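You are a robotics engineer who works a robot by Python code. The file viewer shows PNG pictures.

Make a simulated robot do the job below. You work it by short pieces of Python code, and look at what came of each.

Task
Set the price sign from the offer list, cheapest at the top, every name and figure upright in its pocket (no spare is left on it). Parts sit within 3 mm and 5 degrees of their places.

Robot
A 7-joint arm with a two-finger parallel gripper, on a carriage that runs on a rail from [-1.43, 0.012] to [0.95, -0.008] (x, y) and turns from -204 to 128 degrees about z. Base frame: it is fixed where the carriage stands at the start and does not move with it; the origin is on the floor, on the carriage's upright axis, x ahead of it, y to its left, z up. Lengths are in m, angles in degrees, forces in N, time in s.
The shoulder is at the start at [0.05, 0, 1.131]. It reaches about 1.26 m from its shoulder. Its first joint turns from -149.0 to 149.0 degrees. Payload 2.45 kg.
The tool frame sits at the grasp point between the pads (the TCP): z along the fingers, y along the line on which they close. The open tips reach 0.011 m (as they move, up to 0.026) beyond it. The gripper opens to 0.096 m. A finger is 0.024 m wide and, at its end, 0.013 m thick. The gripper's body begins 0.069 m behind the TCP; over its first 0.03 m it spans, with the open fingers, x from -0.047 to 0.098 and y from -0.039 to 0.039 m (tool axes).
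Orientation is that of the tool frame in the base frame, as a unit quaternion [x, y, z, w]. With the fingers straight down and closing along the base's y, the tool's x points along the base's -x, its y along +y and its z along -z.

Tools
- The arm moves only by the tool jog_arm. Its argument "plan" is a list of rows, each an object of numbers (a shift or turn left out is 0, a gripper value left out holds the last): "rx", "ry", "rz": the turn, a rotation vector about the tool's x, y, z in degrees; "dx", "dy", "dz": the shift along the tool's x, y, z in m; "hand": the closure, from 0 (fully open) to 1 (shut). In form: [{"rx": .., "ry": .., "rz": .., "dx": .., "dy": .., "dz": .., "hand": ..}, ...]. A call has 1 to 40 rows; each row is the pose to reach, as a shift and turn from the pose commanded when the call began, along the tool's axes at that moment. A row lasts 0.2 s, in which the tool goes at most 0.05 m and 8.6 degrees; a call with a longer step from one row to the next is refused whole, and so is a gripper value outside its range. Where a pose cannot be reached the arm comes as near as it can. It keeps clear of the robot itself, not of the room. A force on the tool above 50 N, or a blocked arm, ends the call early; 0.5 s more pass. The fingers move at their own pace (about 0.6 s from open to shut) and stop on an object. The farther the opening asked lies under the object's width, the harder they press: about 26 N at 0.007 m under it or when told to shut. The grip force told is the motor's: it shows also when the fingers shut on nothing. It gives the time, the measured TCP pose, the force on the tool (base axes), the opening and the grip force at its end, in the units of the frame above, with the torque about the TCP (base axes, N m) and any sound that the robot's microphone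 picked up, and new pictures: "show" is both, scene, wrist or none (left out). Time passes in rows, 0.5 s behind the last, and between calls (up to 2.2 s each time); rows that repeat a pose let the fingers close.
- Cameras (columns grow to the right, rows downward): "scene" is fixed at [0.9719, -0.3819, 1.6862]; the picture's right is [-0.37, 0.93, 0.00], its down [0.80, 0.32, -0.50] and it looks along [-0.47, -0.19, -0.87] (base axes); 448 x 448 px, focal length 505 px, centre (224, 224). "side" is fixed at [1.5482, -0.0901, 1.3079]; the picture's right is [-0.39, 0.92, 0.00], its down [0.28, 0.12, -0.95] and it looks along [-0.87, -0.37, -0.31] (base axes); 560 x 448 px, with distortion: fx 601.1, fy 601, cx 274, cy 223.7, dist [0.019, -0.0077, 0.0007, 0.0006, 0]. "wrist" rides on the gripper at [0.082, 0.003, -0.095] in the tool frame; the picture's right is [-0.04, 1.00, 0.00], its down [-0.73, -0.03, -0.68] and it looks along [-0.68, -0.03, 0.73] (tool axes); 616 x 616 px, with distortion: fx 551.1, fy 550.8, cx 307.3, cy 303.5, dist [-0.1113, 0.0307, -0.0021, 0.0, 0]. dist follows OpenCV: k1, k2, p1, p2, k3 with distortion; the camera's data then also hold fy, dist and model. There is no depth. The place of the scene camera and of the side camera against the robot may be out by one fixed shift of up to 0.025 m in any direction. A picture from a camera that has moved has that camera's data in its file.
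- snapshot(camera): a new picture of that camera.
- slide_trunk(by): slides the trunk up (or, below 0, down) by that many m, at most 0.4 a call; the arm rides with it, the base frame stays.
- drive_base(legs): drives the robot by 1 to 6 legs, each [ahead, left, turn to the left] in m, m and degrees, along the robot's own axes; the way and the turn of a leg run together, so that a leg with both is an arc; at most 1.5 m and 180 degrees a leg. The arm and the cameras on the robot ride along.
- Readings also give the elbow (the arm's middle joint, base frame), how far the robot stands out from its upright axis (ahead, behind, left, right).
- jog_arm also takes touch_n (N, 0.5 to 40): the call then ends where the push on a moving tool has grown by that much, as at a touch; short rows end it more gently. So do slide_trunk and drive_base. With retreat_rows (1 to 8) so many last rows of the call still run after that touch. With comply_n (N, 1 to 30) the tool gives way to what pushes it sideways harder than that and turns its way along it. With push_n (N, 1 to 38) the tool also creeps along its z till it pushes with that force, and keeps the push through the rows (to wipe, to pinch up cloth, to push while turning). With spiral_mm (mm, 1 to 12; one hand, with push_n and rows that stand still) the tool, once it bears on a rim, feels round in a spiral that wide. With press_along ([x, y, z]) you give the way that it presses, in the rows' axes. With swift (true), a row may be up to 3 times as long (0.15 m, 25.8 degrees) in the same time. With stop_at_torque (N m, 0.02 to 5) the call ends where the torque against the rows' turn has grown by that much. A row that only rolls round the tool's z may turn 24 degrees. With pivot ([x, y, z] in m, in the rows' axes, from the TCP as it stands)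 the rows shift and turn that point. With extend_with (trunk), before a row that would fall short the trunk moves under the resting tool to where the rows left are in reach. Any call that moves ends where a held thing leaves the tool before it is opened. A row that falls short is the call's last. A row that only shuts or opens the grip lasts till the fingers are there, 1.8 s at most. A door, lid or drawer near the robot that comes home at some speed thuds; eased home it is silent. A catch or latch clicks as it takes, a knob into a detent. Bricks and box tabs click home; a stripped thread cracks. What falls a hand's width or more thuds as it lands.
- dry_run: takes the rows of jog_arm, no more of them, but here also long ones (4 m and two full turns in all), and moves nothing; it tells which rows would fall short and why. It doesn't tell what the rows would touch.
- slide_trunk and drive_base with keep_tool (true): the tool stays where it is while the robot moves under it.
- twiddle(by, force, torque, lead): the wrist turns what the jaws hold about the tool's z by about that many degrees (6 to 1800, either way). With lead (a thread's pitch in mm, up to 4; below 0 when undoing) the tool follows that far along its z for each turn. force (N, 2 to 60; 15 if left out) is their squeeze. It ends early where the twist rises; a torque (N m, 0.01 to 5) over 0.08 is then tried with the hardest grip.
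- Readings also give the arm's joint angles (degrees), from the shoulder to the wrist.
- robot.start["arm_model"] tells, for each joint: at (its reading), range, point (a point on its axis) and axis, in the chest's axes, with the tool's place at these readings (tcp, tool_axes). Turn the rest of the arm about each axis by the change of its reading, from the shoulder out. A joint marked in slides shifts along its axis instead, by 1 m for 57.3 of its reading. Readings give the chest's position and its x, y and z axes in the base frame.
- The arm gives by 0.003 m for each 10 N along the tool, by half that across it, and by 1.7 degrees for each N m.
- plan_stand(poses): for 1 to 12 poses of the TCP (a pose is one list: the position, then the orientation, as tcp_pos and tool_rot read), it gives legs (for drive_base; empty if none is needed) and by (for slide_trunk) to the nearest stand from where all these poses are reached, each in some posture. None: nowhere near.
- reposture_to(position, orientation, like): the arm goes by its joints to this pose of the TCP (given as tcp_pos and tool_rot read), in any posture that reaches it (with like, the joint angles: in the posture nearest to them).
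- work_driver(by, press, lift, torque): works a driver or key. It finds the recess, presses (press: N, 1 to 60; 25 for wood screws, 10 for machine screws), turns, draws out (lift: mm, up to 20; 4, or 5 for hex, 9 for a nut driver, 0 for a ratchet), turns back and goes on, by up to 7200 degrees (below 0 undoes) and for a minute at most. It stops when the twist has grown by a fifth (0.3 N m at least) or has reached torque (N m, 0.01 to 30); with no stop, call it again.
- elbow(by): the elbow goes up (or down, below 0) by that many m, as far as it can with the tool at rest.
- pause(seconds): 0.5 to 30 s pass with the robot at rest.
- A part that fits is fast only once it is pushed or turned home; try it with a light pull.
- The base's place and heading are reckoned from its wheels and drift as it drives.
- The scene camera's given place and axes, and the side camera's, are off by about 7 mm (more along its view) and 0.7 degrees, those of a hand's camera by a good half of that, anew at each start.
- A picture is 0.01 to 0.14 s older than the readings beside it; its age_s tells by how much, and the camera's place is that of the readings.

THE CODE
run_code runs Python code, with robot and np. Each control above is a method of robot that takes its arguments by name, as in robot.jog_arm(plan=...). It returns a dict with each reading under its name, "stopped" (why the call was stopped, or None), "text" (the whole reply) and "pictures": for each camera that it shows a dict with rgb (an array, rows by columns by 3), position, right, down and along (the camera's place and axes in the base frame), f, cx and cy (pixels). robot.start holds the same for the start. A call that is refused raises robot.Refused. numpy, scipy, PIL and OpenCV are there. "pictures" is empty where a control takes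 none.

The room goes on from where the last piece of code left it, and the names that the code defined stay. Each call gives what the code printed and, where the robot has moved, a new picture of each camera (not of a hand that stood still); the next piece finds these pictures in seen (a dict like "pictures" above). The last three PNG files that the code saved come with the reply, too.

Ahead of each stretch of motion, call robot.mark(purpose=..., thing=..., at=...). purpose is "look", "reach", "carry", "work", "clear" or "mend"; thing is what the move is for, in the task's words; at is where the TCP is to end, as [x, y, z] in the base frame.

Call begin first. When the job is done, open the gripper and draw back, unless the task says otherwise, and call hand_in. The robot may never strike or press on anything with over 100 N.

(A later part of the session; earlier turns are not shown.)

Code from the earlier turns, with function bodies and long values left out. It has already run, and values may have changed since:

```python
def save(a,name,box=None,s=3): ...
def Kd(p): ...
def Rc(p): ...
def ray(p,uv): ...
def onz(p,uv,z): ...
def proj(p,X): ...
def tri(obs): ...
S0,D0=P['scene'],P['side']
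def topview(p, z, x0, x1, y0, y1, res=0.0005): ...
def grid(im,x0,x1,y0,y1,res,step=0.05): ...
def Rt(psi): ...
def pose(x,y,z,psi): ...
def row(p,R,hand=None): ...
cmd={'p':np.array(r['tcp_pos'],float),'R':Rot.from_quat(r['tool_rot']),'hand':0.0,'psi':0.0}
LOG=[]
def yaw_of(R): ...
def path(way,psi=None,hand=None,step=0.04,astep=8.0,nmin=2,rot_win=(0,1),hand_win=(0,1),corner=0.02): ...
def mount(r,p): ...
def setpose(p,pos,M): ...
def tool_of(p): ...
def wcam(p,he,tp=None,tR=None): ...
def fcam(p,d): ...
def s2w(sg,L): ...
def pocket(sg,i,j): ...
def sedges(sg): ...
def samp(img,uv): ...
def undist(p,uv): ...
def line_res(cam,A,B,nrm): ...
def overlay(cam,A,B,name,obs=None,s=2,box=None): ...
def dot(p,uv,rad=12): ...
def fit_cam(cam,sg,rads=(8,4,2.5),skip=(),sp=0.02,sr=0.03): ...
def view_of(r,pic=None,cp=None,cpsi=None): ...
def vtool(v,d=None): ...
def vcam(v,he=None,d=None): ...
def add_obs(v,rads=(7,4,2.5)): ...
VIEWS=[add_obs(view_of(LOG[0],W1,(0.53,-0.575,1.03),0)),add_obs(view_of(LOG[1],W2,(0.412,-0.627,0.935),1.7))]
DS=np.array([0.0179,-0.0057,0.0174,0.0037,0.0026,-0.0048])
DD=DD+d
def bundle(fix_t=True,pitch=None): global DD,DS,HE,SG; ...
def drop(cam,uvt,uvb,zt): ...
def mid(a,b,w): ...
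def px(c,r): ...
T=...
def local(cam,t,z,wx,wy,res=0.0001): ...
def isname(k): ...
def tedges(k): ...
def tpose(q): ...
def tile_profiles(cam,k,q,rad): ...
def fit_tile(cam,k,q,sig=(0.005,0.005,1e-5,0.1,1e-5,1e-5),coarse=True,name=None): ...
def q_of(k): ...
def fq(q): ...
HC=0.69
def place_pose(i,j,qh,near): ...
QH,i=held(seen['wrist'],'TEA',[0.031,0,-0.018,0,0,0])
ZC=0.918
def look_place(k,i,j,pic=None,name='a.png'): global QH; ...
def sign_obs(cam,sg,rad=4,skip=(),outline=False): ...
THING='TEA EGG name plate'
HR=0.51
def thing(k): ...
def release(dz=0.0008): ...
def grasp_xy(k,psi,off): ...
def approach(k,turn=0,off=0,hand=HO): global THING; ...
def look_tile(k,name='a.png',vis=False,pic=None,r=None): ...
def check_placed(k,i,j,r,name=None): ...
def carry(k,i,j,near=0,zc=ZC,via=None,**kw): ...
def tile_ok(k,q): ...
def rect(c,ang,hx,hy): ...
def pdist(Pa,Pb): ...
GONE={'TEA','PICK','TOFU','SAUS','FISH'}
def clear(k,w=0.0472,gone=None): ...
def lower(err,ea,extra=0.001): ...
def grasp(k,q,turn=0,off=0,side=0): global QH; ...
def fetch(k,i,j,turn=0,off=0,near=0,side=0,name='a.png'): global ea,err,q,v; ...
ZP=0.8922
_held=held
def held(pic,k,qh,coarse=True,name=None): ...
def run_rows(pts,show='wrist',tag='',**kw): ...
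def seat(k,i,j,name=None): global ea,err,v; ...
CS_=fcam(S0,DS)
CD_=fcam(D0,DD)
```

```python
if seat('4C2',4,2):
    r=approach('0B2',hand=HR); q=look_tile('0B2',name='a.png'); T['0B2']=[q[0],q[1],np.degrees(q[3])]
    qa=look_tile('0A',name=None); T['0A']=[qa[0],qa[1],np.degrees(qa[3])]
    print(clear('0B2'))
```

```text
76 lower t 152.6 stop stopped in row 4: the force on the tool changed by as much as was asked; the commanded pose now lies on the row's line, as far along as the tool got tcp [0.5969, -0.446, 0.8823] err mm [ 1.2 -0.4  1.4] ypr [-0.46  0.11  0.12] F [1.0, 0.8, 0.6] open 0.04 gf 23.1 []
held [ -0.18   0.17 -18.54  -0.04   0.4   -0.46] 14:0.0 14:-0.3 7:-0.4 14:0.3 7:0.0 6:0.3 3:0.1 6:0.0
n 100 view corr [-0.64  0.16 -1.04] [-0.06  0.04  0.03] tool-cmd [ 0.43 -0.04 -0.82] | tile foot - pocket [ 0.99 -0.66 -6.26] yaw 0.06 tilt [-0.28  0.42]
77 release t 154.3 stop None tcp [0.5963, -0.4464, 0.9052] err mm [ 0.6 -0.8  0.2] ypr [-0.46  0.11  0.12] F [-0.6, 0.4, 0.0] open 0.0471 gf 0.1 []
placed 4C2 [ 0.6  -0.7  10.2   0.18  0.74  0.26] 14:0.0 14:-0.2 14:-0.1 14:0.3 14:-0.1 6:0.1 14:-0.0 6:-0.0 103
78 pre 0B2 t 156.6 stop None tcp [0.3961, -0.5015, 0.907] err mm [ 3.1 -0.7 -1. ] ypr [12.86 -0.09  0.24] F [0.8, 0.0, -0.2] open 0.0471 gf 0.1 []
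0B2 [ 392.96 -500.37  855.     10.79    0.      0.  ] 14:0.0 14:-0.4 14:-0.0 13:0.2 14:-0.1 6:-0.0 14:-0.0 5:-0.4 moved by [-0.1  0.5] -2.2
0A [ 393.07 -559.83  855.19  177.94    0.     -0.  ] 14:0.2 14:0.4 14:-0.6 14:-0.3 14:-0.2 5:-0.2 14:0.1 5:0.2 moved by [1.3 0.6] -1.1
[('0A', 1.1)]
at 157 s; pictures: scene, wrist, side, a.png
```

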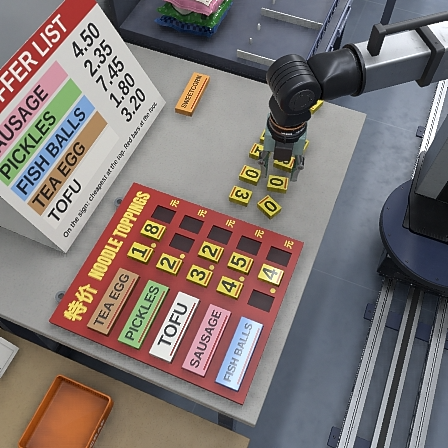

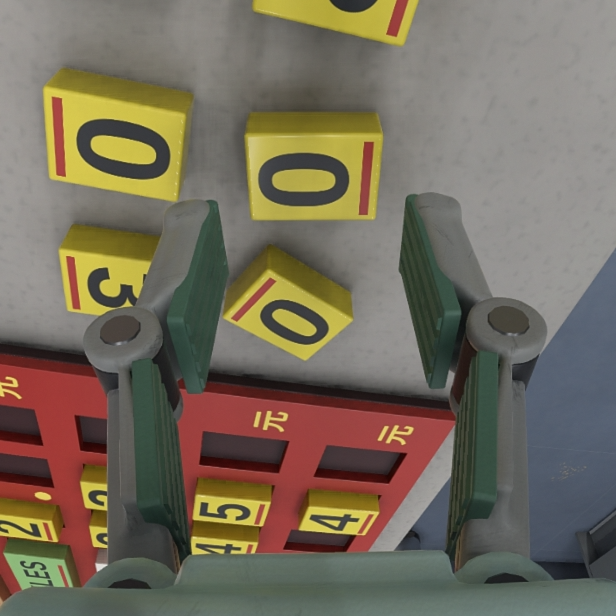

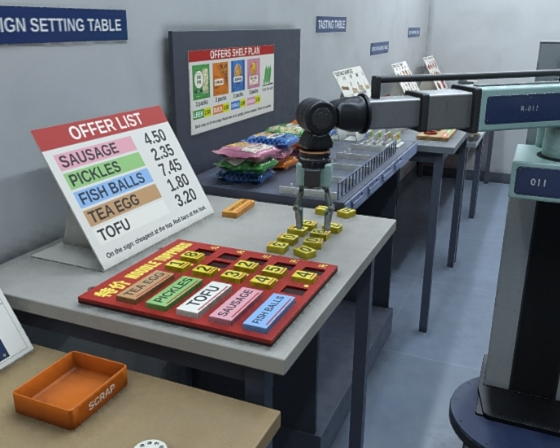

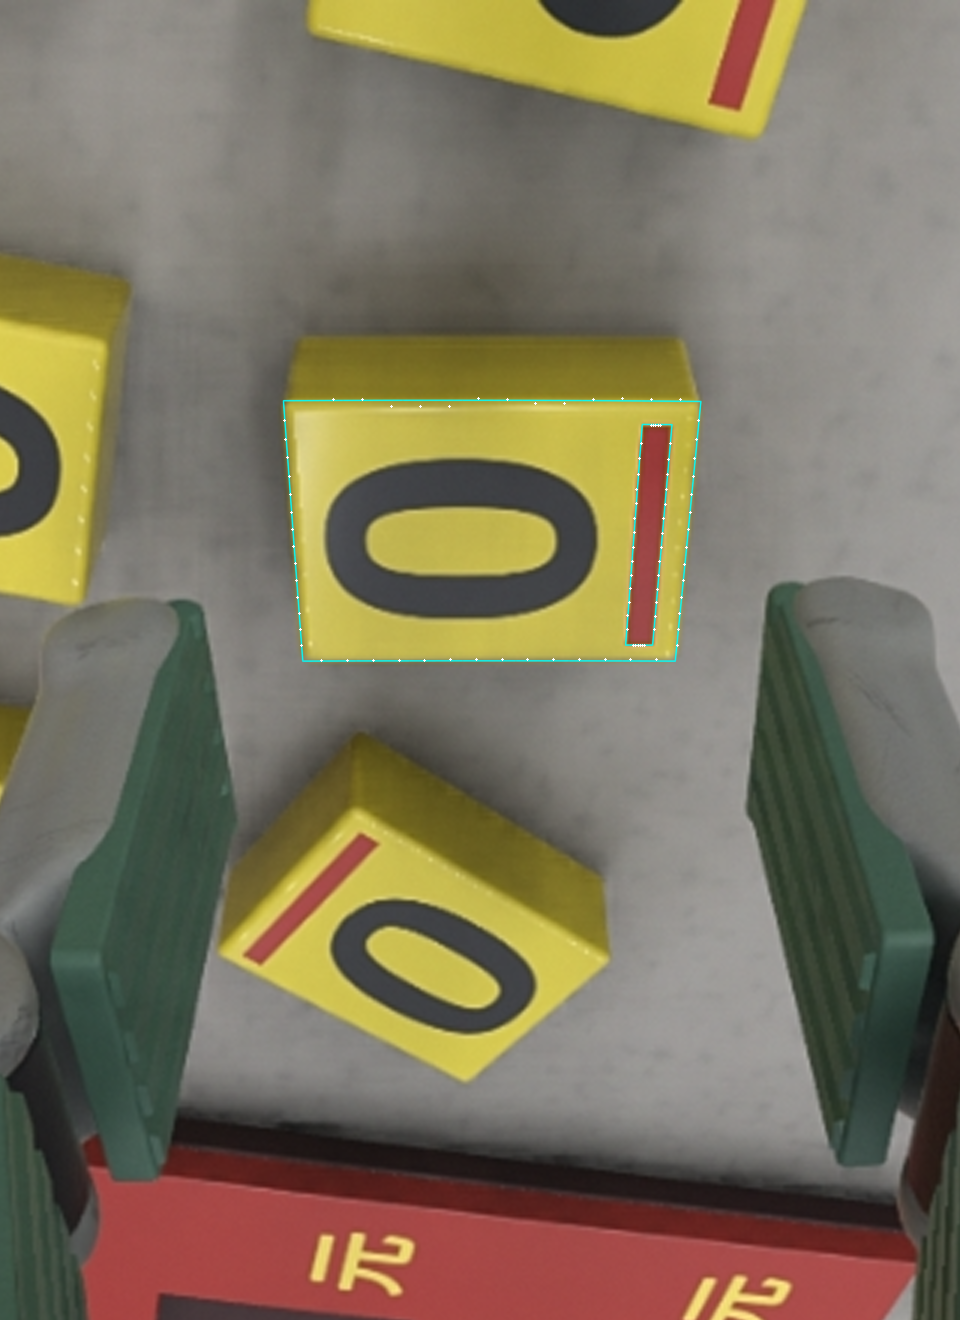

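```python
if grasp('0B2',q,off=-0.0015,side=0.0013):
    GONE.add('0B2'); r=carry('0B2',0,3); v,err,ea=look_place('0B2',0,3,name=None)
```

```text
79 down 0B2 t 158.5 stop None tcp [0.3945, -0.4993, 0.8733] err mm [ 0.3 -0.5 -0.4] ypr [11.25 -0.09  0.24] F [0.8, 1.5, 0.0] open 0.0471 gf 0.0 []
between fingers [ -2.15  -1.25 -17.72  -0.31   0.32   0.02] 6:0.0 14:-0.2 14:-0.1 14:0.4 14:-0.0 6:0.2 14:0.0 6:0.0
80 grip 0B2 t 159.2 stop None tcp [0.3945, -0.4992, 0.8733] err mm [ 0.3 -0.4 -0.4] ypr [11.25 -0.09  0.24] F [0.7, 1.5, -0.5] open 0.0403 gf 23.2 []
held [ -1.22   0.39 -19.27  -0.13   0.35  -1.09] 12:-0.1 14:-0.2 9:-0.6 14:0.7 14:0.1 6:0.2 7:0.1 5:0.0
81 pre place 0B2 t 161.8 stop None tcp [0.5503, -0.6841, 0.8922] err mm [0.3 0.7 0. ] ypr [-0.23 -0.11 -0.11] F [-0.6, -0.1, -0.1] open 0.0403 gf 22.8 []
held [ -2.45   0.17 -17.55  -0.06   0.34   0.01] 14:-0.0 14:-0.1 13:-1.2 14:0.7 14:-0.0 6:0.2 11:0.1 6:-0.0
n 94 view corr [-0.1  -0.02  0.19] [-0.09  0.01 -0.01] tool-cmd [-0.33  0.73  0.34] | tile foot - pocket [-1.84  0.33  5.79] yaw 0.16 tilt [-0.04  0.02]
at 162 s; pictures: scene, wrist, side
```

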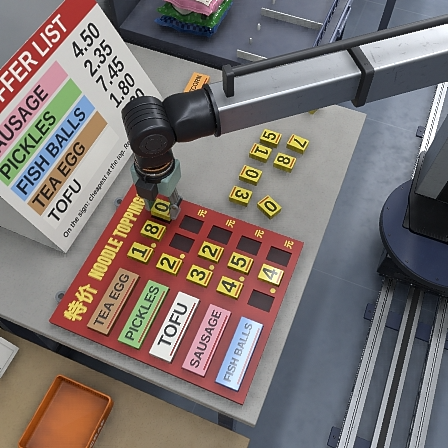

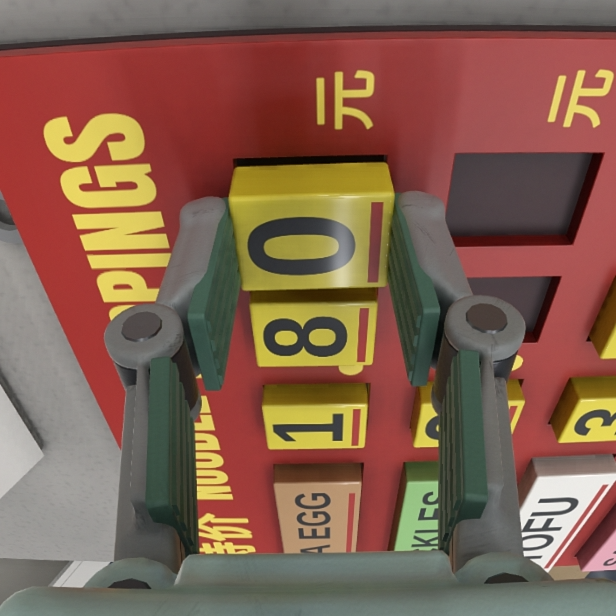

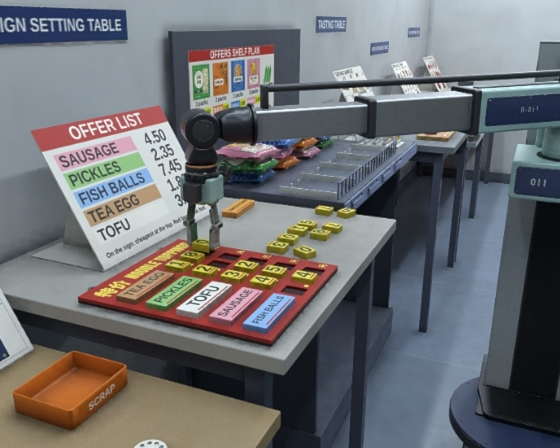

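```python
def held(pic,k,qh,coarse=True,name=None):
    s=np.cos(qh[3]); b=np.array([-0.00045,-0.0002*s,0.0006,0,0,0.009*s]) if (not isname(k) and cmd['hand']==HC) else np.zeros(6)
    q,i=_held(pic,k,np.array(qh)-b,name=name); return q+b,i
_carry=carry
def carry(k,i,j,near=0):
    xy,psi=place_pose(i,j,QH,near); p=cmd['p']; p0=cmd['psi']
    if abs(psi-p0)<60: return _carry(k,i,j,near=near)
    robot.mark(purpose='carry',thing=THING,at=[*xy,0.881])
    n=int(max(np.ceil(abs(psi-p0)/8.45),np.ceil(1.5*np.linalg.norm(xy-p[:2])/0.044)))
    pts=[(p+[0,0,0.008],p0,HC),(p+[0,0,0.026],p0,HC)]
    for t in np.arange(1,n+1)/n:
        u=t*t*(3-2*t); zb=(1-t)*(p[2]+0.026)+t*(ZP+0.013); z=zb+(ZC+0.003-zb)*np.sin(np.pi*t)**0.6 if t<1 else zb
        pts.append((np.array([*(p[:2]+u*(xy-p[:2])),z]),p0+t*(psi-p0),HC))
    pts+=[(np.array([*xy,ZP+0.004]),psi,HC),(np.array([*xy,ZP]),psi,HC)]
    d=robot.dry_run(plan=[row(a,Rt(b),c) for a,b,c in pts])['text']; assert 'every row' in d,d
    return run_rows(pts,tag='pre place '+k)
if seat('0B2',0,3): print(fetch('0B1',2,3,turn=-180,near=-180))
```

```text
82 lower t 163.0 stop None tcp [0.5516, -0.6848, 0.8808] err mm [-0.1  0.1  0.7] ypr [-0.23 -0.11 -0.11] F [-0.3, -0.6, 1.8] open 0.0403 gf 22.9 []
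held [ -2.44   0.17 -17.56  -0.05   0.33   0.03] 14:-0.0 14:-0.2 14:-1.4 14:0.7 14:-0.0 6:0.2 14:0.1 6:-0.0
n 88 view corr [ 0.03 -0.81  0.08] [-0.16  0.01  0.03] tool-cmd [ 0.16 -0.18  0.94] | tile foot - pocket [ 0.42 -0.67 -5.77] yaw 0.18 tilt [-0.03 -0.01]
83 release t 164.9 stop None tcp [0.5521, -0.6858, 0.9066] err mm [ 0.4 -0.9  1.6] ypr [-0.34  0.   -0.  ] F [-0.3, 0.0, -0.2] open 0.0474 gf 0.0 []
placed 0B2 [ 0.24 -0.63 10.22  0.28  0.58  0.06] 14:-0.0 14:-0.1 14:-0.1 14:0.3 14:-0.0 6:0.2 14:-0.0 6:-0.0 91
84 pre 0B1 t 167.0 stop None tcp [0.4526, -0.4964, 0.9085] err mm [0.4 0.8 0.5] ypr [-29.07  -0.08  -0.14] F [0.4, 0.3, -0.3] open 0.0474 gf 0.1 []
0B1 [ 452.74 -497.01  855.34  152.83    0.     -0.  ] 14:0.0 14:0.1 14:-0.1 14:-0.3 14:-0.1 5:-0.2 14:-0.0 6:0.1 moved by [0.5 0.2] 1.8
85 down 0B1 t 168.2 stop None tcp [0.4536, -0.4973, 0.8745] err mm [ 0.9 -0.3  0.8] ypr [-26.96   0.03  -0.11] F [0.2, -0.4, 0.1] open 0.0474 gf 0.0 []
between fingers [ -0.75  -0.12 -18.71 179.92   0.28   0.06] 14:0.1 14:-0.0 14:-0.5 14:-0.3 14:-0.1 6:0.0 14:0.0 6:0.3
86 grip 0B1 t 168.7 stop None tcp [0.4537, -0.4973, 0.8744] err mm [ 1.  -0.3  0.7] ypr [-26.96   0.03  -0.11] F [-0.7, 0.1, 0.2] open 0.04 gf 23.4 []
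held [ -0.97   0.39 -18.24 180.54   0.33  -0.1 ] 10:-0.1 14:0.5 7:-0.6 14:-0.3 14:0.0 5:-0.0 13:0.1 6:0.3
87 pre place 0B1 t 173.8 stop None tcp [0.5503, -0.5653, 0.8927] err mm [ 1.2 -1.3  0.5] ypr [179.31   0.11   0.12] F [0.1, -0.8, -0.5] open 0.04 gf 22.8 []
held [ -1.08   0.35 -18.04 180.4    0.41  -0.09] 14:-0.1 14:1.0 8:-0.8 14:-0.3 11:-0.0 2:-0.1 8:0.0 6:0.1
n 83 view corr [-0.92  0.73  0.08] [-0.12  0.09  0.07] tool-cmd [-0.93 -0.59  0.13] | tile foot - pocket [-0.94 -0.53  5.08] yaw 0.23 tilt [0.13 0.4 ]
True
at 174 s; pictures: scene, wrist, side, a.png
```

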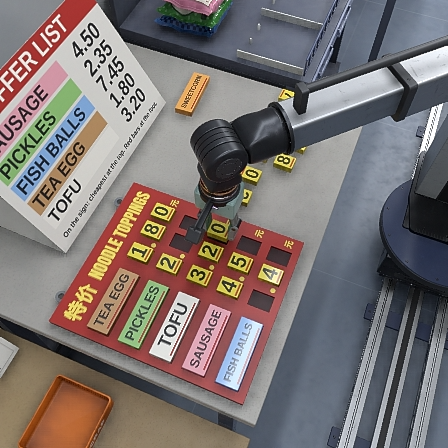

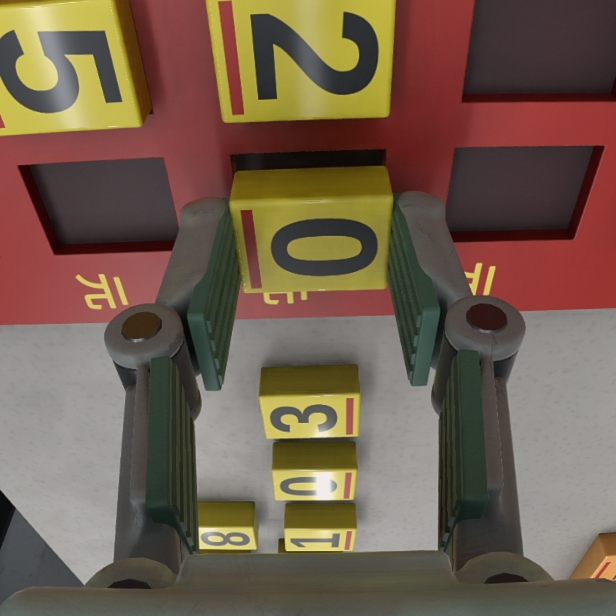

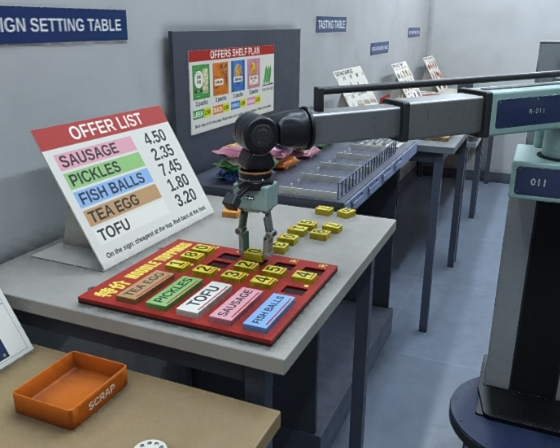

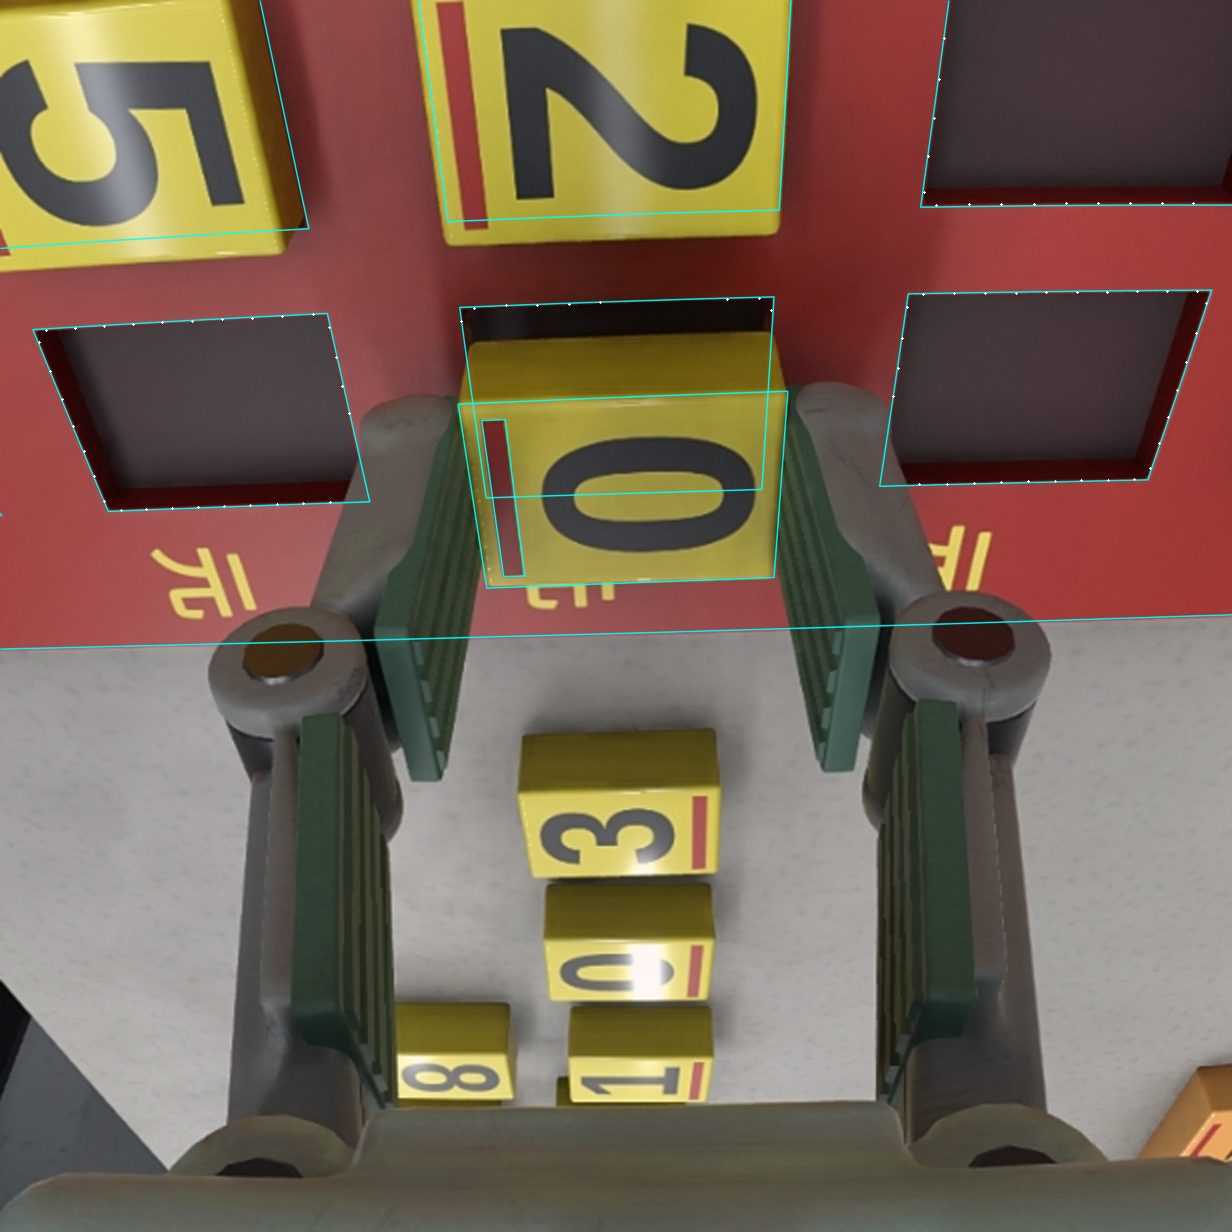

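```python
print(yaw_of(cmd['R']),cmd['psi'])
if seat('0B1',2,3): print(fetch('3A',1,2,turn=-360,near=0,name=None))
```

```text
[178.9857   0.      -0.    ] -181.01425509935575
88 lower t 174.9 stop None tcp [0.5506, -0.5649, 0.8819] err mm [ 0.6 -1.   1.4] ypr [178.85   0.11   0.  ] F [-0.6, -0.8, 3.7] open 0.04 gf 23.6 []
held [ -1.1    0.35 -18.03 180.35   0.43  -0.12] 14:-0.1 14:0.8 7:-0.4 14:-0.3 8:-0.0 1:-0.1 5:0.0 6:0.2
n 71 view corr [-1.07  1.62 -0.43] [-0.02  0.04  0.04] tool-cmd [-1.41  0.58  0.85] | tile foot - pocket [-0.41  0.71 -5.84] yaw -0.31 tilt [-0.    0.43]
89 release t 176.4 stop None tcp [0.5507, -0.5646, 0.9063] err mm [ 0.7 -0.7  1.3] ypr [178.85   0.11   0.  ] F [-1.3, 0.2, 0.3] open 0.0473 gf 0.1 []
placed 0B1 [-0.42  0.69 10.19 -0.23  0.3  -0.16] 14:0.0 14:0.6 14:-0.1 14:-0.1 14:-0.1 6:-0.0 14:-0.0 6:0.1 79
90 pre 3A t 177.8 stop None tcp [0.4494, -0.5606, 0.9081] err mm [0.8 0.3 0.1] ypr [-178.97   -0.11    0.  ] F [0.3, 0.8, -0.3] open 0.0473 gf 0.1 []
3A [ 449.65 -561.61  855.23  180.03    0.      0.  ] 14:0.1 14:-0.3 14:-0.2 14:0.2 14:-0.1 6:0.0 14:-0.0 6:-0.1 moved by [ 1.1 -0.7] -1.0
91 down 3A t 179.0 stop None tcp [0.4493, -0.5616, 0.8737] err mm [-0.3  0.   0. ] ypr [-179.66    0.     -0.  ] F [0.1, 1.0, 0.6] open 0.0473 gf 0.2 []
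between fingers [ -1.33  -0.84 -18.34 359.64   0.42   0.11] 10:0.1 14:-0.2 14:-0.4 14:0.8 14:-0.1 6:0.2 14:0.1 6:-0.1
92 grip 3A t 179.7 stop None tcp [0.4493, -0.5616, 0.8736] err mm [-0.3  0.  -0.1] ypr [-179.66    0.     -0.  ] F [-0.7, -0.6, 1.0] open 0.0398 gf 23.3 []
held [ -1.59   0.14 -18.15 359.87   0.24   0.22] 11:0.1 14:-0.1 14:-0.9 14:0.9 14:-0.1 6:0.1 14:0.1 6:-0.1
93 pre place 3A t 185.4 stop None tcp [0.5961, -0.6247, 0.8924] err mm [0.9 0.2 0.2] ypr [-0.23  0.   -0.11] F [-0.8, -0.3, -0.6] open 0.0398 gf 23.6 []
held [ -1.57   0.16 -18.24 359.87   0.38   0.13] 12:-0.0 14:-0.2 10:-0.9 14:1.0 14:-0.0 6:0.1 9:0.1 6:-0.1
n 80 view corr [-0.5  -0.34  0.04] [0.01 0.05 0.03] tool-cmd [ 0.58 -0.19 -0.34] | tile foot - pocket [ 0.57 -0.22  4.42] yaw 0.16 tilt [0.22 0.24]
True
at 185 s; pictures: scene, wrist, side
```

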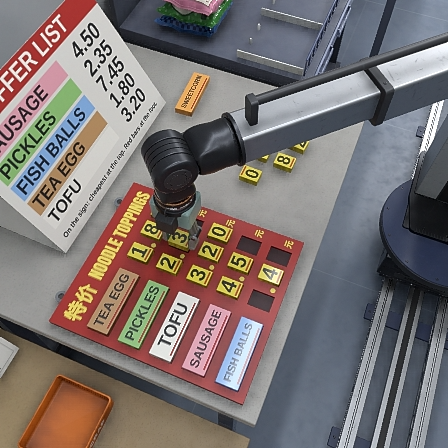

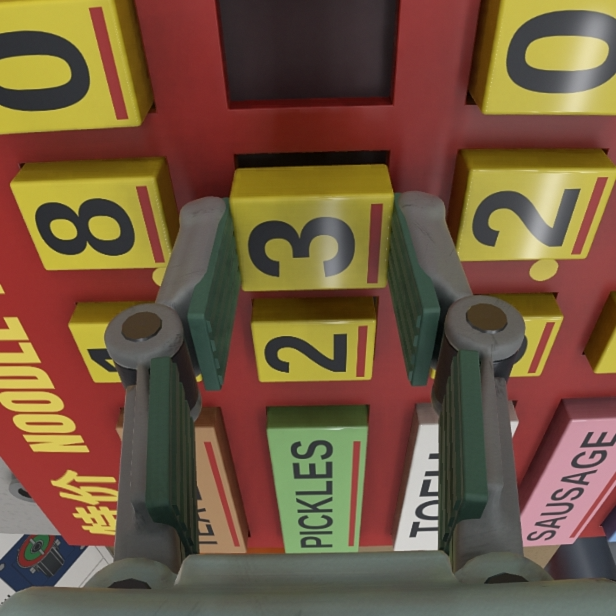

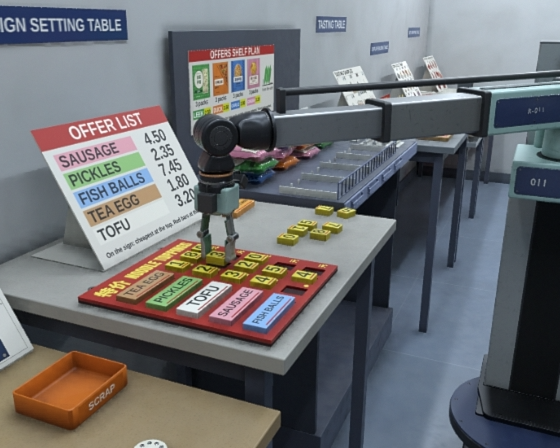

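```python
_pp=place_pose
def place_pose(i,j,qh,near):
    xy,psi=_pp(i,j,qh,near); return xy+(np.array([0.001,0]) if near<-90 else 0),psi
if seat('3A',1,2):
    for k in ('7B','5A'):
        qa=look_tile(k,name=None,r=LOG[60] if k=='7B' else LOG[54])
        if tile_ok(k,qa): T[k]=[qa[0],qa[1],np.degrees(qa[3])]
    cl=clear('7B'); print(cl)
    if not cl or cl[0][1]>0.8: print(fetch('7B',4,1,turn=-180,near=-180,side=0.0008))
```

```text
94 lower t 186.5 stop None tcp [0.5957, -0.6241, 0.8821] err mm [0.7 0.5 1.4] ypr [-0.34  0.11 -0.11] F [0.6, -0.3, 1.7] open 0.0398 gf 23.5 []
held [ -1.57   0.15 -18.25 359.82   0.4    0.08] 13:0.0 14:-0.1 12:-0.9 14:0.7 14:-0.0 6:0.1 10:0.1 6:-0.1
n 78 view corr [ 0.02 -0.49 -0.1 ] [ 0.03 -0.06  0.05] tool-cmd [0.94 0.26 0.68] | tile foot - pocket [ 0.76  0.49 -6.02] yaw 0.04 tilt [0.15 0.24]
95 release t 188.0 stop None tcp [0.5957, -0.6238, 0.9058] err mm [0.7 0.8 0.8] ypr [-0.34  0.11 -0.11] F [0.5, -0.2, -0.1] open 0.047 gf 0.1 []
placed 3A [ 0.65  0.61 10.1   0.14  0.47  0.04] 14:0.0 14:-0.1 14:0.0 14:0.3 14:-0.0 6:0.1 14:-0.0 6:-0.0 84
7B [ 277.5  -494.8   855.4   173.85    0.     -0.  ] 14:0.1 13:0.1 14:-0.2 14:-0.3 14:-0.1 5:-0.3 14:0.0 5:0.1 moved by [ 0.8 -1.2] -0.1
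5A [ 285.83 -553.51  856.32   -1.34    0.      0.  ] 14:0.3 14:-0.2 14:-0.1 14:0.1 14:-0.1 5:0.1 14:0.0 5:-0.0 moved by [2.7 0.1] -0.3
[('5A', 1.0)]
96 pre 7B t 190.9 stop None tcp [0.2777, -0.4952, 0.9075] err mm [ 0.2 -0.4 -0.5] ypr [-5.96 -0.22 -0.13] F [0.4, -0.2, -0.1] open 0.047 gf 0.1 []
7B [ 277.07 -494.73  855.57  173.77    0.     -0.  ] 14:0.1 13:0.1 14:-0.2 14:-0.4 14:-0.1 5:-0.1 14:-0.0 5:0.2 moved by [-0.4  0.1] -0.1
97 down 7B t 192.8 stop None tcp [0.2772, -0.4936, 0.8726] err mm [ 0.   0.3 -1.1] ypr [-6.07 -0.11 -0.12] F [0.2, -0.3, -0.2] open 0.047 gf 0.1 []
between fingers [  0.09  -0.41 -17.47 179.9    0.16  -0.21] 14:0.1 12:0.5 14:-0.7 14:-0.2 14:-0.1 6:-0.0 14:0.1 6:0.2
98 grip 7B t 193.4 stop None tcp [0.2772, -0.4936, 0.8726] err mm [ 0.   0.3 -1.1] ypr [-6.07 -0.11 -0.12] F [-0.1, 0.5, -0.5] open 0.0402 gf 24.1 []
held [  0.41   0.31 -17.26 180.24   0.09  -0.31] 12:0.2 13:0.6 14:-1.0 14:-0.2 14:-0.1 6:-0.0 14:0.1 6:0.2
99 pre place 7B t 198.9 stop None tcp [0.649, -0.4448, 0.8917] err mm [ 0.7  0.  -0.5] ypr [179.31   0.11   0.  ] F [-0.7, 0.6, 0.8] open 0.0402 gf 22.9 []
held [  0.35   0.31 -17.08 180.14   0.07  -0.34] 14:-0.1 14:1.2 7:-0.8 14:-0.2 13:-0.0 4:-0.1 6:0.1 6:0.1
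n 72 view corr [-1.45  0.99 -0.  ] [ 0.    0.04 -0.  ] tool-cmd [-1.4   0.54 -0.76] | tile foot - pocket [-0.39  0.61  5.16] yaw -0.1 tilt [-0.26  0.21]
True
at 199 s; pictures: scene, wrist, side, a.png
```

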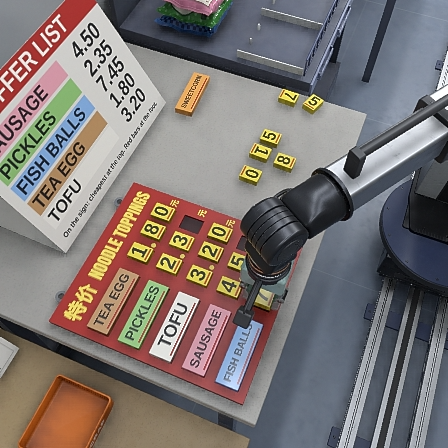

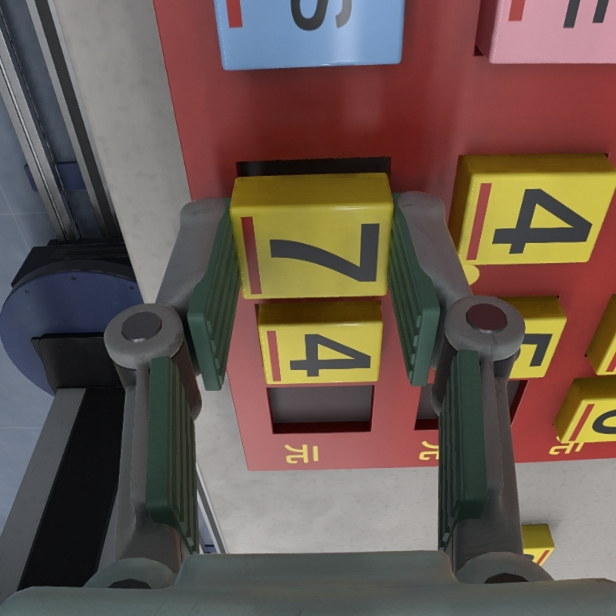

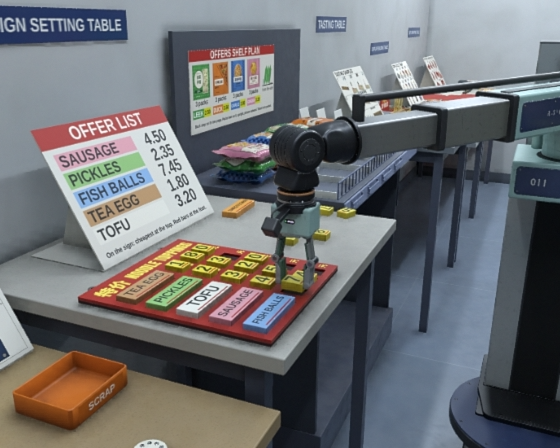

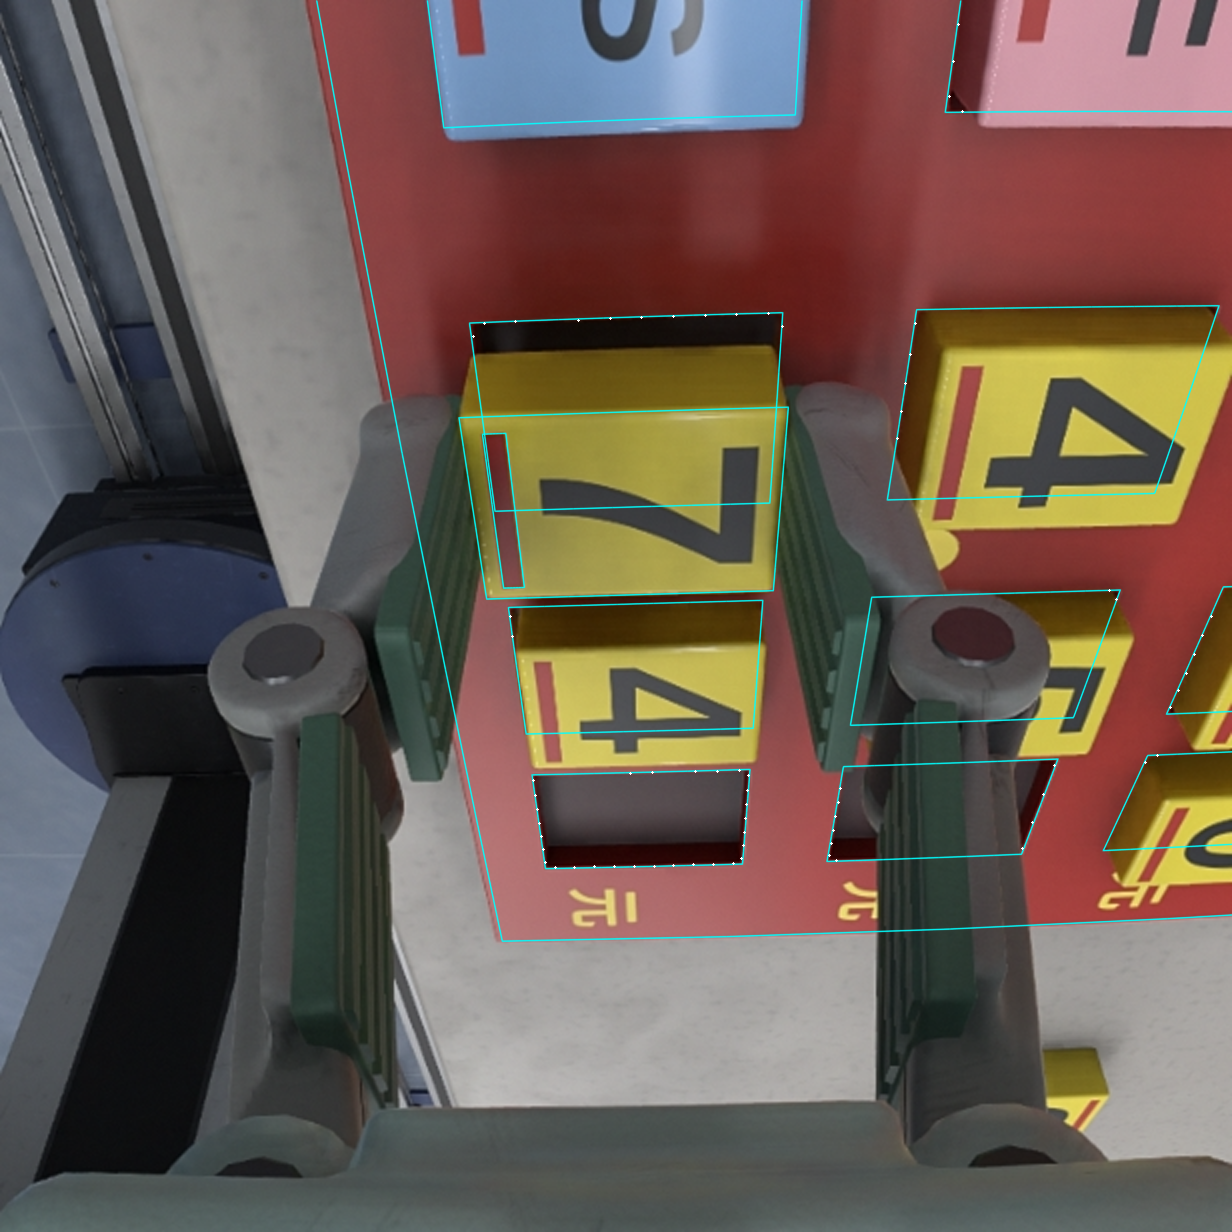

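```python
if seat('7B',4,1): print(fetch('0A',3,3,turn=-360,near=0,name=None))
```

```text
100 lower t 200.0 stop None tcp [0.6502, -0.4456, 0.8802] err mm [ 1.5 -0.   0.6] ypr [179.31   0.11   0.  ] F [1.1, -0.1, 1.6] open 0.0402 gf 23.2 []
held [  0.35   0.31 -17.1  180.18   0.12  -0.28] 14:-0.1 14:1.1 7:-0.7 11:-0.0 10:-0.0 5:-0.1 5:0.1 6:0.1
n 60 view corr [-1.73  0.56  0.84] [0.   0.02 0.01] tool-cmd [-1.48  0.26  1.12] | tile foot - pocket [-0.1  -0.46 -5.6 ] yaw -0.01 tilt [-0.15  0.19]
101 release t 201.7 stop None tcp [0.6498, -0.4459, 0.9052] err mm [ 1.1 -0.3  0.2] ypr [179.31   0.11   0.  ] F [0.6, -0.4, 1.6] open 0.0473 gf 0.1 []
placed 7B [ 0.06 -0.47 10.13 -0.06  0.23 -0.11] 14:-0.0 14:0.7 14:-0.1 13:-0.1 14:-0.1 6:-0.0 14:-0.0 6:0.1 63
102 pre 0A t 204.3 stop None tcp [0.3931, -0.5579, 0.9069] err mm [ 0.   1.9 -1.1] ypr [177.82  -0.     0.23] F [0.4, -0.1, -0.3] open 0.0473 gf 0.0 []
0A [ 393.83 -560.07  855.61  177.56    0.      0.  ] 14:0.2 14:-0.3 14:-0.1 14:0.2 14:-0.1 6:0.1 14:0.0 6:-0.1 moved by [ 0.8 -0.2] -0.4
103 down 0A t 205.6 stop None tcp [0.3946, -0.5603, 0.8735] err mm [ 0.8 -0.2 -0.2] ypr [177.82   0.11   0.23] F [-0.6, -0.2, 0.0] open 0.0473 gf 0.1 []
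between fingers [ -0.86   0.37 -17.91 359.82   0.44   0.27] 14:0.1 14:-0.2 14:-0.2 14:0.7 14:-0.1 6:0.1 14:0.0 6:-0.1
104 grip 0A t 206.1 stop None tcp [0.3946, -0.5603, 0.8734] err mm [ 0.8 -0.2 -0.3] ypr [177.82   0.11   0.23] F [-0.4, 0.8, 0.1] open 0.0399 gf 23.0 []
held [ -0.73   0.12 -17.72 359.75   0.34   0.25] 6:0.2 14:-0.3 13:-0.9 14:1.1 14:-0.0 6:0.2 14:0.1 6:-0.0
Traceback (most recent call last):
  File "code45", line 2, in <module>
    if seat('7B',4,1): print(fetch('0A',3,3,turn=-360,near=0,name=None))
                             ~~~~~^^^^^^^^^^^^^^^^^^^^^^^^^^^^^^^^^^^^^
  File "code31", line 25, in fetch
    GONE.add(k); r=carry(k,i,j,near=near)
                   ~~~~~^^^^^^^^^^^^^^^^^
  File "code42", line 16, in carry
    d=robot.dry_run(plan=[row(a,Rt(b),c) for a,b,c in pts])['text']; assert 'every row' in d,d
                                                                            ^^^^^^^^^^^^^^^^
AssertionError: would fall short: row 24, 25, 26 (row 24: joint 7 at its end (1 is at the shoulder); short by 0.003 m and 146.0 degrees; another posture of the arm reaches the last pose; with extend_with the robot looks for a place from which the rows are in reach)
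at 206 s; pictures: scene, wrist, side
```

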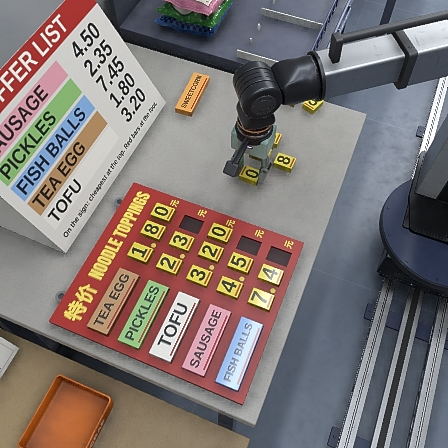

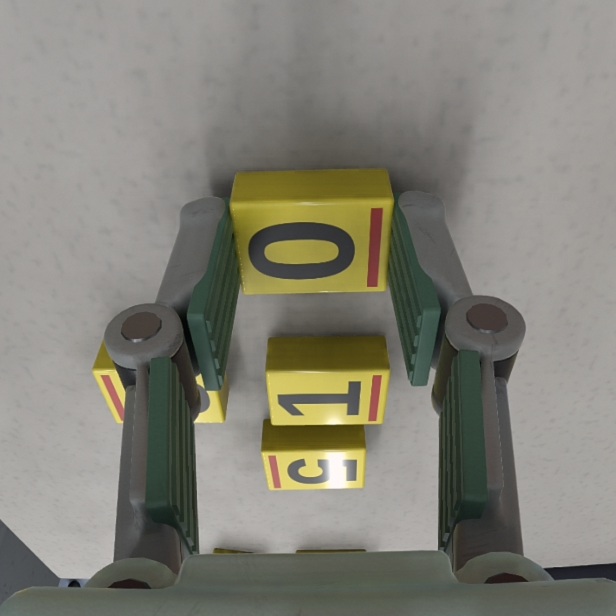

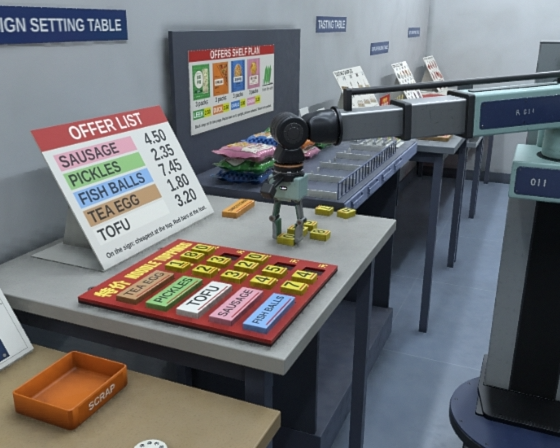

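```python
_row=row
def row(p,R,hand=None):
    o=_row(p,R,hand)
    if cmd['psi']<-150 and o['rz']>150: o['rz']-=360
    if cmd['psi']>-40 and o['rz']<-150: o['rz']+=360
    return o
r=carry('0A',3,3,near=0); v,err,ea=look_place('0A',3,3,name=None)
```

```text
105 pre place 0A t 211.8 stop None tcp [0.5537, -0.503, 0.8933] err mm [2.4 1.5 1.1] ypr [-0.34  0.   -0.23] F [-0.8, -0.3, -0.6] open 0.0399 gf 23.1 []
held [ -0.74   0.13 -17.74 359.83   0.49   0.16] 14:-0.1 14:-0.3 8:-0.7 14:0.7 14:0.0 6:0.2 7:0.0 5:-0.1
n 89 view corr [-0.45 -0.98 -0.3 ] [ 0.06 -0.04  0.06] tool-cmd [1.51 0.01 0.62] | tile foot - pocket [ 1.54 -0.06  5.87] yaw 0.05 tilt [0.14 0.27]
at 212 s; pictures: scene, wrist, side
```

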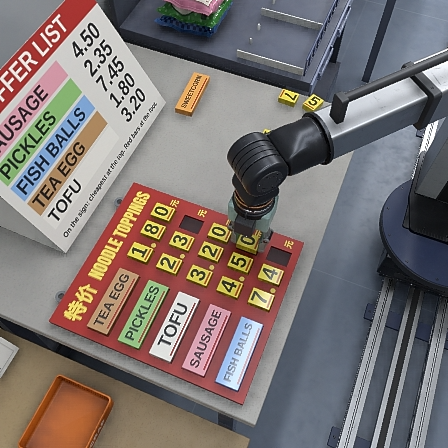

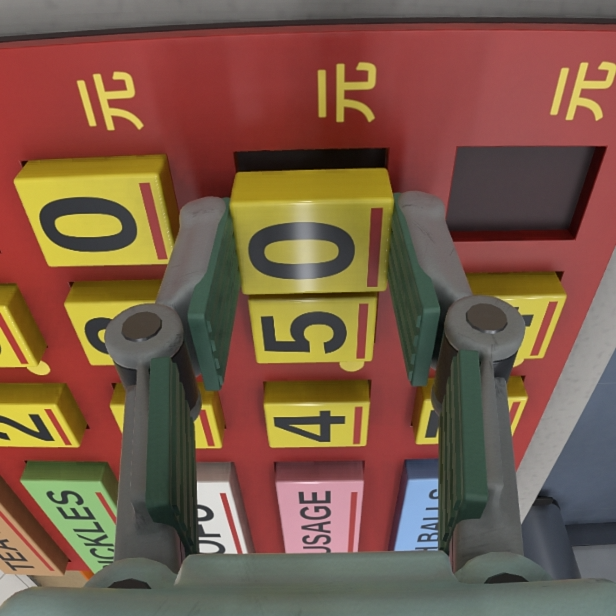

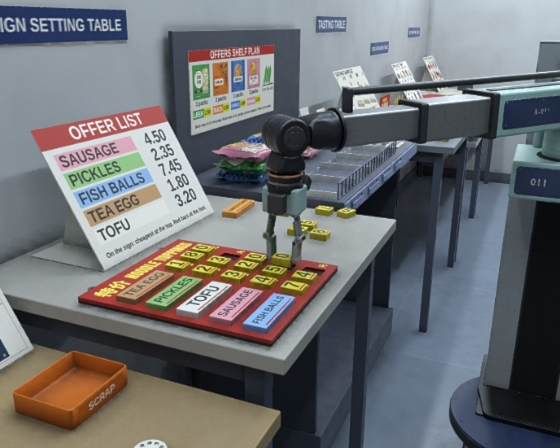

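```python
def seat(k,i,j,name=None):
    global v,err,ea
    VIEWS.append(v); e=err.copy(); e[:2]-=0.3*((v['tp']-cmd['p'])[:2]-[0.0011,0])
    r=lower(e,0.7*ea,extra=0.0007); v,err,ea=look_place(k,i,j,name=name)
    tl=np.degrees(np.hypot(QH[4],QH[5]))
    if err[2]<-0.0043 and np.abs(err[:2]).max()<0.0018 and tl<2.0:
        r=release(0); d=check_placed(k,i,j,r); return abs(d[2]-0.010)<0.0015 and np.abs(d[:2]).max()<0.002 and np.abs(d[3:]).max()<0.05
    print('NOT SEATED'); return False
if seat('0A',3,3): print(fetch('5A',1,3,name=None))
```

```text
106 lower t 212.8 stop None tcp [0.552, -0.5041, 0.8817] err mm [1.9 0.1 1.5] ypr [-0.46 -0.11 -0.12] F [-0.6, 0.5, 1.6] open 0.0399 gf 23.1 []
held [ -0.69   0.13 -17.82 359.78   0.47   0.1 ] 14:-0.1 14:-0.3 11:-1.0 14:0.8 14:-0.0 6:0.2 8:0.1 6:-0.0
n 78 view corr [-0.71 -0.22 -0.02] [-0.06  0.03  0.08] tool-cmd [0.66 0.38 1.23] | tile foot - pocket [-0.53  0.65 -5.55] yaw -0.07 tilt [0.08 0.22]
107 release t 214.5 stop None tcp [0.5504, -0.5044, 0.9045] err mm [ 0.3 -0.2 -0.5] ypr [-0.46 -0.11 -0.12] F [0.2, 0.6, 0.2] open 0.0474 gf 0.2 []
placed 0A [-0.61  0.59 10.11  0.05  0.71 -0.05] 14:-0.0 14:-0.3 14:-0.0 14:0.2 14:-0.0 6:0.2 14:0.0 6:-0.0 89
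108 pre 5A t 216.7 stop None tcp [0.2879, -0.5544, 0.9083] err mm [ 2.1 -0.9  0.3] ypr [-1.38  0.   -0.23] F [0.2, -0.1, 0.1] open 0.0474 gf 0.1 []
5A [ 283.9  -554.4   855.27   -1.4     0.      0.  ] 14:-0.0 14:-0.3 14:0.0 14:0.3 14:-0.0 6:0.2 14:-0.0 6:-0.1 moved by [-1.9 -0.9] -0.1
109 down 5A t 218.0 stop None tcp [0.2858, -0.5561, 0.8739] err mm [ 1.9 -1.7  0.2] ypr [-1.38  0.   -0.23] F [-1.3, -0.1, -0.6] open 0.0474 gf 0.1 []
between fingers [ -0.77   0.94 -18.89   0.04   0.61  -0.18] 14:0.0 14:-0.2 14:-0.1 14:0.7 14:-0.0 6:0.2 14:0.0 6:-0.0
110 grip 5A t 218.5 stop None tcp [0.2857, -0.5561, 0.8739] err mm [ 1.8 -1.7  0.2] ypr [-1.37  0.12 -0.23] F [0.0, 0.7, -0.1] open 0.0401 gf 23.8 []
held [ -0.88   0.12 -18.19  -0.38   0.45  -0.08] 14:0.0 14:-0.3 11:-1.1 14:0.7 14:-0.0 6:0.3 14:0.1 6:-0.0
111 pre place 5A t 221.4 stop None tcp [0.5511, -0.6236, 0.8928] err mm [0.7 0.9 0.6] ypr [ 0.11 -0.   -0.11] F [0.2, -0.6, -0.5] open 0.0401 gf 23.8 []
held [ -0.86   0.14 -18.23  -0.37   0.54  -0.13] 14:-0.0 14:-0.3 10:-1.0 14:0.5 14:-0.0 6:0.3 9:0.1 6:-0.0
n 64 view corr [ 0.22  0.05 -0.16] [-0.03  0.02  0.06] tool-cmd [ 1.23  1.08 -0.1 ] | tile foot - pocket [1.24 1.03 4.67] yaw 0.26 tilt [-0.09  0.4 ]
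True
at 221 s; pictures: scene, wrist, side
```

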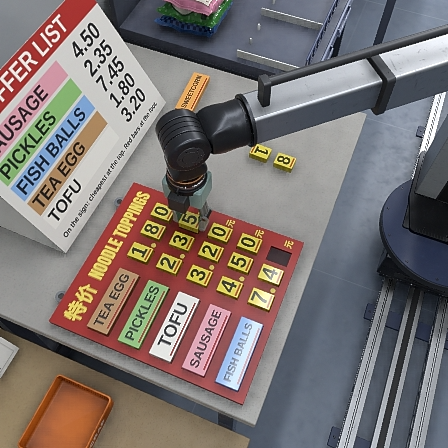

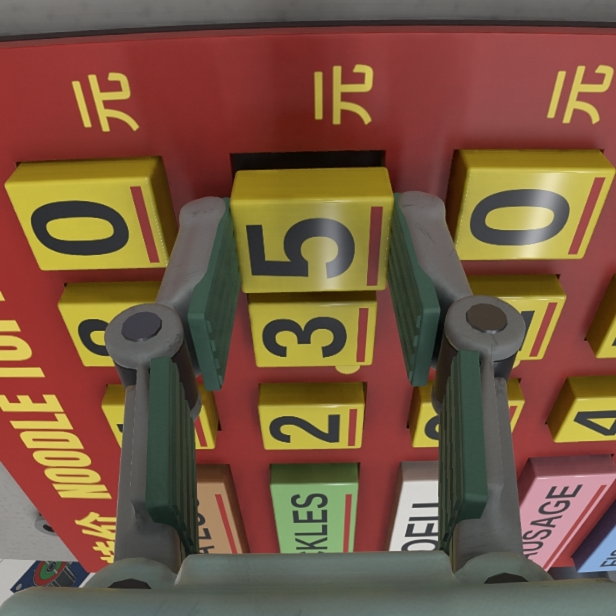

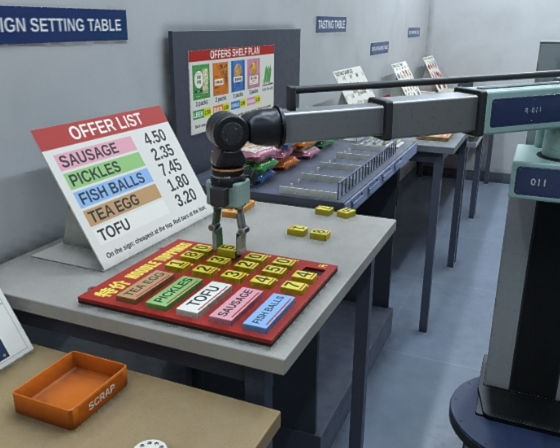

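```python
if seat('5A',1,3):
    T['5B'][0]+=0.0005
    r=approach('5B',hand=HR); q=look_tile('5B',name='a.png'); print(clear('5B'))
```

```text
112 lower t 222.5 stop None tcp [0.55, -0.6243, 0.8812] err mm [0.9 1.  0.5] ypr [-0.34  0.   -0.  ] F [0.0, -0.5, 2.0] open 0.0401 gf 23.2 []
held [ -0.86   0.13 -18.24  -0.35   0.54  -0.08] 11:-0.1 14:-0.3 10:-0.9 14:0.5 14:-0.0 6:0.3 7:0.1 6:-0.0
n 63 view corr [-0.98 -0.67  0.6 ] [-0.06  0.01  0.05] tool-cmd [1.01 0.49 0.99] | tile foot - pocket [-0.24 -0.24 -5.71] yaw -0.24 tilt [-0.07  0.44]
113 release t 224.2 stop None tcp [0.55, -0.6243, 0.9046] err mm [ 0.9  1.  -0.4] ypr [-0.34  0.   -0.  ] F [-0.2, 0.3, 0.3] open 0.0471 gf 0.0 []
placed 5A [-0.52 -0.26 10.32 -0.15  0.5   0.23] 14:-0.0 14:-0.1 14:-0.0 14:0.4 14:-0.0 6:0.1 14:-0.0 6:-0.0 69
114 pre 5B t 227.5 stop None tcp [0.1516, -0.4955, 0.9069] err mm [-1.1  0.1 -1.1] ypr [-108.96   -0.16   -0.03] F [-0.1, -0.2, 0.3] open 0.0471 gf 0.1 []
5B [ 154.86 -497.3   855.37 -110.52    0.      0.  ] 14:0.1 14:-0.2 14:-0.2 14:0.3 14:-0.1 5:0.1 12:-0.0 3:-0.5 moved by [ 2.1 -1.7] -1.5
[]
at 228 s; pictures: scene, wrist, side, a.png
```

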